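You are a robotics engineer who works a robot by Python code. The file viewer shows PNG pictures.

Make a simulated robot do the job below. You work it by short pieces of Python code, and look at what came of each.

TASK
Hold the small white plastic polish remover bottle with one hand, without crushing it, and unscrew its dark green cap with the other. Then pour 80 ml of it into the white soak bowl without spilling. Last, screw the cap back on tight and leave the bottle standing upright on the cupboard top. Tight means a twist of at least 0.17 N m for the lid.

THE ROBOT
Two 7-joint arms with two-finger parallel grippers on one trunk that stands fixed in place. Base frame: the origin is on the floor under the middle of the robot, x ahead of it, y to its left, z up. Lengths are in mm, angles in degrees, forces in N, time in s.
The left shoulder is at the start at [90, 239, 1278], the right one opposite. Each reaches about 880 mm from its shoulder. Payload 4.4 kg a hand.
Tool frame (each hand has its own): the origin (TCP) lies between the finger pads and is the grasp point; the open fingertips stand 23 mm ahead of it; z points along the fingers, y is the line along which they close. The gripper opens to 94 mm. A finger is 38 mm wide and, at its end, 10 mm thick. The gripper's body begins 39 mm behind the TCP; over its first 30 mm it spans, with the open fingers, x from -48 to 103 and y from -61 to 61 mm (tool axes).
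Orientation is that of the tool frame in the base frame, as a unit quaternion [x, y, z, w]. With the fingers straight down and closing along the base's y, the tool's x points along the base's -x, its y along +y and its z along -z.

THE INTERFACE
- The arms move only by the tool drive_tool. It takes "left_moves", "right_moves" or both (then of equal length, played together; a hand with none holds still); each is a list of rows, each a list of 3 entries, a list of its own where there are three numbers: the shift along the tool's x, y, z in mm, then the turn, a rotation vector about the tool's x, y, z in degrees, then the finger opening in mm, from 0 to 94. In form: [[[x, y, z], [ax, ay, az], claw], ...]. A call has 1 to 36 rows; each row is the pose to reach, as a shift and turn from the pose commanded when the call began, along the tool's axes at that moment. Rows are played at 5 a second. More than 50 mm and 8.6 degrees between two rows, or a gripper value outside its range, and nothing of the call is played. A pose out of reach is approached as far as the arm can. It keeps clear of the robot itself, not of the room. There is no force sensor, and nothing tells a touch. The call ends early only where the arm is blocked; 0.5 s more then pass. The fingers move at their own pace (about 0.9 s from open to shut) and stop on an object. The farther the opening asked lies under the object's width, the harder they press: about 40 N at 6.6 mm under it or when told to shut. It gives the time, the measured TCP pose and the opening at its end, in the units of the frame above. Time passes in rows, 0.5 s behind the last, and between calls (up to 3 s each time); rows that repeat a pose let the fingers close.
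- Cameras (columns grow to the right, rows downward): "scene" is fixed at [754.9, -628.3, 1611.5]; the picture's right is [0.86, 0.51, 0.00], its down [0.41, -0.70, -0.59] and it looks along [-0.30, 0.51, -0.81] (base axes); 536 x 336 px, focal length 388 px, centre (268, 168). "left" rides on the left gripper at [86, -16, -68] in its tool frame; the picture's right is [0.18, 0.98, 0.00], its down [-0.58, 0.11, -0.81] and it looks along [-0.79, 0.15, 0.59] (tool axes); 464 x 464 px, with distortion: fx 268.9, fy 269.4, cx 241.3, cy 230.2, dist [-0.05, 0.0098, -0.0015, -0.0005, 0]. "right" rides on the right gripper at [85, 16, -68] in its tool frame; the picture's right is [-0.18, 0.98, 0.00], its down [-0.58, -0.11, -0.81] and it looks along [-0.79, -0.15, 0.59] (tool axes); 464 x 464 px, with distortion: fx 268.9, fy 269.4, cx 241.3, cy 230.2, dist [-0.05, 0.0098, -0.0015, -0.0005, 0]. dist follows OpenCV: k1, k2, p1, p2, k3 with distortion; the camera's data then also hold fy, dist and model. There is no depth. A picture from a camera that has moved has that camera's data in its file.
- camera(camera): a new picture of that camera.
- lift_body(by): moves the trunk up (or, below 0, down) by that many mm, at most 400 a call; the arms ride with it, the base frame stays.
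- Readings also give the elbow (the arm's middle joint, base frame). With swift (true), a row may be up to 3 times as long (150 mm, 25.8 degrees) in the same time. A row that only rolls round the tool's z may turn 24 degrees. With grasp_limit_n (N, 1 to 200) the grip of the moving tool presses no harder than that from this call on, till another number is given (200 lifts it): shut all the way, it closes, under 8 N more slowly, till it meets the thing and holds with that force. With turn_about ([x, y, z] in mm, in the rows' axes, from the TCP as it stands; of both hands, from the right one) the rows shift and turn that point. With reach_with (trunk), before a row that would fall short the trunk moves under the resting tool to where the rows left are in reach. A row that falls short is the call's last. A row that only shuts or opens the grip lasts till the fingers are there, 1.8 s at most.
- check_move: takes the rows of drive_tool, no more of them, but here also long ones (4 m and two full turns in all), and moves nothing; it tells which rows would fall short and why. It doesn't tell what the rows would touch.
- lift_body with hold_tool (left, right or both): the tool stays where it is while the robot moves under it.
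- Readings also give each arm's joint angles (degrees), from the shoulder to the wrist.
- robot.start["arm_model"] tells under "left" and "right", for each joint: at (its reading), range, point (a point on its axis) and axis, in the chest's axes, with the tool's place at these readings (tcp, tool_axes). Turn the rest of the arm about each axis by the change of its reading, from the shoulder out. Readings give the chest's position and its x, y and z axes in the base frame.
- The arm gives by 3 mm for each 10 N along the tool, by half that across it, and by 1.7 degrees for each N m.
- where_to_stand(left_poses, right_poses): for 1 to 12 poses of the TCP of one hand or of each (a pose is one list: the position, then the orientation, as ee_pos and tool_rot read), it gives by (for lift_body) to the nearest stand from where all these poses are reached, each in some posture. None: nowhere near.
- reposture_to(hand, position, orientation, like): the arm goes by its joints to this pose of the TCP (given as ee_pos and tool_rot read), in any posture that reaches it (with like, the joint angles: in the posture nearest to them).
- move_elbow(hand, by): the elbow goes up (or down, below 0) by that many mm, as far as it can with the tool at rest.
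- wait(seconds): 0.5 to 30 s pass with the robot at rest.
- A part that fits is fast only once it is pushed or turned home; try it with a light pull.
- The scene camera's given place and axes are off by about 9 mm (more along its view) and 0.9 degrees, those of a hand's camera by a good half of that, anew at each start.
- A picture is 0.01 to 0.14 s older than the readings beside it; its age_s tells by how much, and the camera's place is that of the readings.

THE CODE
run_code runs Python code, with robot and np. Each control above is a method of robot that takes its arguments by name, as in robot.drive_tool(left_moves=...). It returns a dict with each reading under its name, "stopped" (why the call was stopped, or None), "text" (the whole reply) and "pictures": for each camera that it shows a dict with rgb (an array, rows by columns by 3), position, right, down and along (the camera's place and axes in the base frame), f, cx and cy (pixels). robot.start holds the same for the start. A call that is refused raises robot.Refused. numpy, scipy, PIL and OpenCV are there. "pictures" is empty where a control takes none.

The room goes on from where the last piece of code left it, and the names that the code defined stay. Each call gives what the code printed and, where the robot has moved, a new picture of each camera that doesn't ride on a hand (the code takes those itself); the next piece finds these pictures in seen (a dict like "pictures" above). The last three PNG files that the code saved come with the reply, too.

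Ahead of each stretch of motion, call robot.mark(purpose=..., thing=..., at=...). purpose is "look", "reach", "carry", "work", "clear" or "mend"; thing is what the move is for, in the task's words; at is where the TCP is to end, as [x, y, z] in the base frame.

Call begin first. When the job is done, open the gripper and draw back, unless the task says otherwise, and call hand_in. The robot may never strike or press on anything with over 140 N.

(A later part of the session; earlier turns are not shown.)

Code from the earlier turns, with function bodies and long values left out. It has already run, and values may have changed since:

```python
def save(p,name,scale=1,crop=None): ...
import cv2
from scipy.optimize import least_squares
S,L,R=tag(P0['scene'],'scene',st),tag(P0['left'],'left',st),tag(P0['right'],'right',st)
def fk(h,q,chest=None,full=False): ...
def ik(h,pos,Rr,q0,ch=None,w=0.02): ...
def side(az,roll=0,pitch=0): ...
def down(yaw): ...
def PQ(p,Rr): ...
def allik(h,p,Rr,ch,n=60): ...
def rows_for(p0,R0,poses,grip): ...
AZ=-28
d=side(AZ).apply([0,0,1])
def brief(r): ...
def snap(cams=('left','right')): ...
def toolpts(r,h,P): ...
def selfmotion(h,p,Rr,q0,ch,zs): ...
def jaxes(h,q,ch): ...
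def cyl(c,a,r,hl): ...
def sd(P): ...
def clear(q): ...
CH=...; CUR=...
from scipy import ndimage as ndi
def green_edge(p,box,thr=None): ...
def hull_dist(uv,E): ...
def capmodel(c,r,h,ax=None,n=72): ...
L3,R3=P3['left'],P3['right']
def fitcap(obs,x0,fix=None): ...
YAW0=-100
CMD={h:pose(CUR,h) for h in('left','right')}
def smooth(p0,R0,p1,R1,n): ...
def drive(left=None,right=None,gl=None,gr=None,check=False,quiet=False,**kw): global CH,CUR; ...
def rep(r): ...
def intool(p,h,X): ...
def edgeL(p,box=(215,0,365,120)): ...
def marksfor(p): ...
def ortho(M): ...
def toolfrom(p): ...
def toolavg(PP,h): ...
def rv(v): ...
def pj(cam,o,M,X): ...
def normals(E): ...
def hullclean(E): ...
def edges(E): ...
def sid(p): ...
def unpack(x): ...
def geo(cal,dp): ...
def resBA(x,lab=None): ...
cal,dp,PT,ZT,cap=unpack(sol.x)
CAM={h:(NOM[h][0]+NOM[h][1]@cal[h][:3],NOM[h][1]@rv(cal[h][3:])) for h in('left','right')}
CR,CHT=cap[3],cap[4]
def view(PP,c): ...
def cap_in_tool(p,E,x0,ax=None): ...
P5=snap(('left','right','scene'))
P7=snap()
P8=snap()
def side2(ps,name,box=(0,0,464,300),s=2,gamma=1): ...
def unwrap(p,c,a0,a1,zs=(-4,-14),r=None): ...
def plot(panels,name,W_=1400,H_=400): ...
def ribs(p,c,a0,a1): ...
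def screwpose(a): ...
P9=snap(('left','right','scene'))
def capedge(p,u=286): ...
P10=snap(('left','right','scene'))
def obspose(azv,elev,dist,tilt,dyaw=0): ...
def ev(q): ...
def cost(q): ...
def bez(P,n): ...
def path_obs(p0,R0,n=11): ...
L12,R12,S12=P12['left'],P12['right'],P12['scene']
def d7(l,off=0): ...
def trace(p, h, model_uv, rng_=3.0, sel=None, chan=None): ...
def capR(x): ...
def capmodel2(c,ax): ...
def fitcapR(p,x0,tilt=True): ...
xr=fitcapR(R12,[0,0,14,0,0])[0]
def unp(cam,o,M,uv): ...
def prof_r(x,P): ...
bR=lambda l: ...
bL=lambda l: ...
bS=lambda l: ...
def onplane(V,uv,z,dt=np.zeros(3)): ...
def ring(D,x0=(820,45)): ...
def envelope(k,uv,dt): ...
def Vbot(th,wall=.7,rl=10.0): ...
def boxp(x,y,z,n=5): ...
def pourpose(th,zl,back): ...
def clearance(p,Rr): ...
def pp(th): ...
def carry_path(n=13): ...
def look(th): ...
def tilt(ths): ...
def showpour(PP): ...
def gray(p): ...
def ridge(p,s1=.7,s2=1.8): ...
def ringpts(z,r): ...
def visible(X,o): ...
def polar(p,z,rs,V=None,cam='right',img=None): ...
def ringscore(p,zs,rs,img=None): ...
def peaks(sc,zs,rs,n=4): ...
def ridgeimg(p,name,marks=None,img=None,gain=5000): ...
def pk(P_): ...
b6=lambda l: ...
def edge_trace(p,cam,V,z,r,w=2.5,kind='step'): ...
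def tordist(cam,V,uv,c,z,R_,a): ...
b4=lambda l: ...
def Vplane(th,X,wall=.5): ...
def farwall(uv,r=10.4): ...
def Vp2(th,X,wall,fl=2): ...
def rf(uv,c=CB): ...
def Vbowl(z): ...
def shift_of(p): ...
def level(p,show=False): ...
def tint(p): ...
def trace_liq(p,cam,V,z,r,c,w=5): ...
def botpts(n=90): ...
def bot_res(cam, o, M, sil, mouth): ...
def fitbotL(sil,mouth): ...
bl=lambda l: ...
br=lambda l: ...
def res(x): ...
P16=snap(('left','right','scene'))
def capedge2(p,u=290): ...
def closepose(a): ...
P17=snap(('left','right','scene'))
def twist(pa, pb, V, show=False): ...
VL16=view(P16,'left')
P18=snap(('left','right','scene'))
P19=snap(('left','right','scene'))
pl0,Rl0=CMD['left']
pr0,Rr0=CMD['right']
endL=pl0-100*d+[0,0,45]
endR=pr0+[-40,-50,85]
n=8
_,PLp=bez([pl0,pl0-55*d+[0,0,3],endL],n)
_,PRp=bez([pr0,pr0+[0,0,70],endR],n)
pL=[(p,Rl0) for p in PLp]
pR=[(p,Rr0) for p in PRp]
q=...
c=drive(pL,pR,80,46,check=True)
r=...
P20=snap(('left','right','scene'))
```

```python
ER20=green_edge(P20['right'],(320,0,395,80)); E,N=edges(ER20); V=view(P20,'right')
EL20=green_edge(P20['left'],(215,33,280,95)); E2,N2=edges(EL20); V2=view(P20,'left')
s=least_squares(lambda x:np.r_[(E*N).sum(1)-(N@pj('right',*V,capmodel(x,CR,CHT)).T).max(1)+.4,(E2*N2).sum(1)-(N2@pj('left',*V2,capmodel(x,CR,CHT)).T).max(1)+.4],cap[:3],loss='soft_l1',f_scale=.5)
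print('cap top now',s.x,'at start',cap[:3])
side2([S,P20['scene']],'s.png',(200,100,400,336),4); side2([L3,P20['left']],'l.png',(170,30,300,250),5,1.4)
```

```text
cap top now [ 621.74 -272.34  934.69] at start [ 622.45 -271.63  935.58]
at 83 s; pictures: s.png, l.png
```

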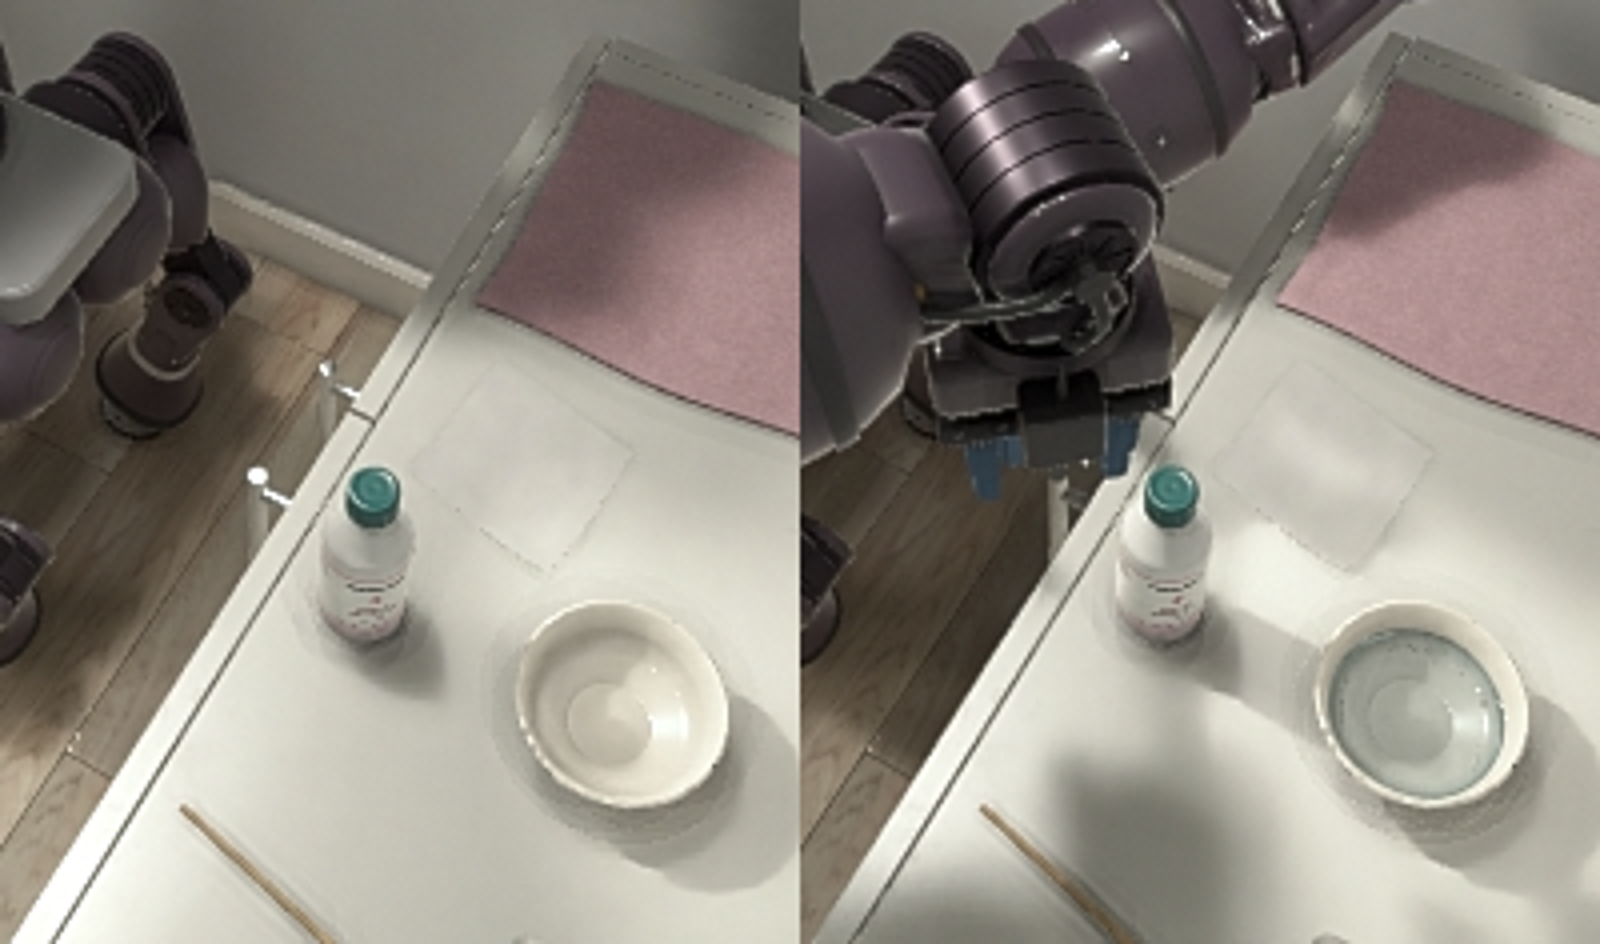

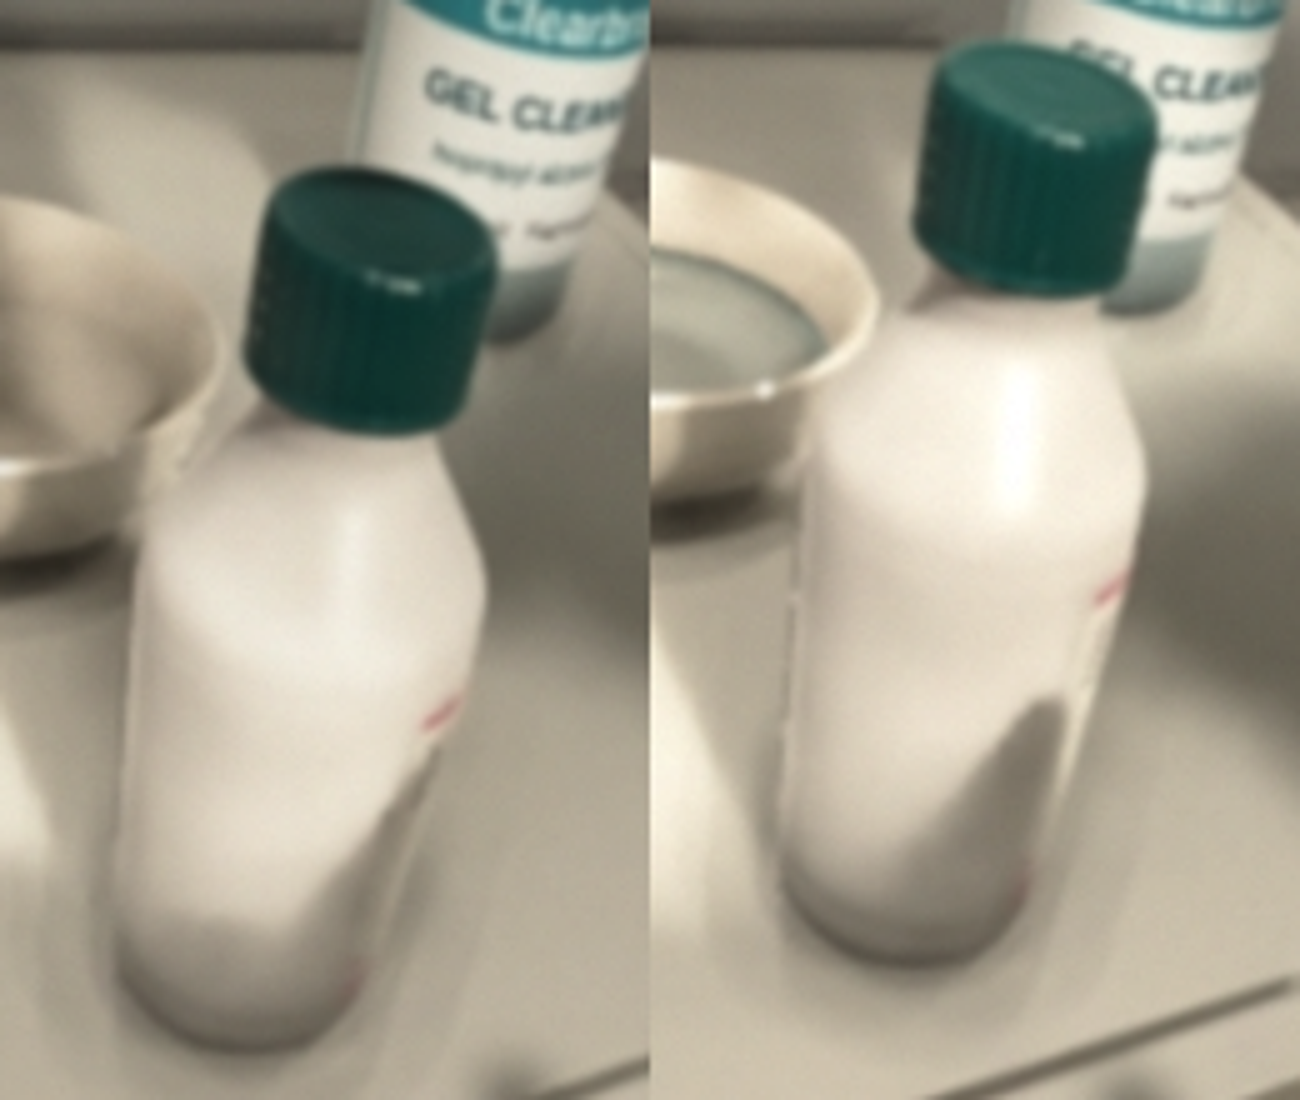

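Request:
hand_in()

```text
Handed in.
```

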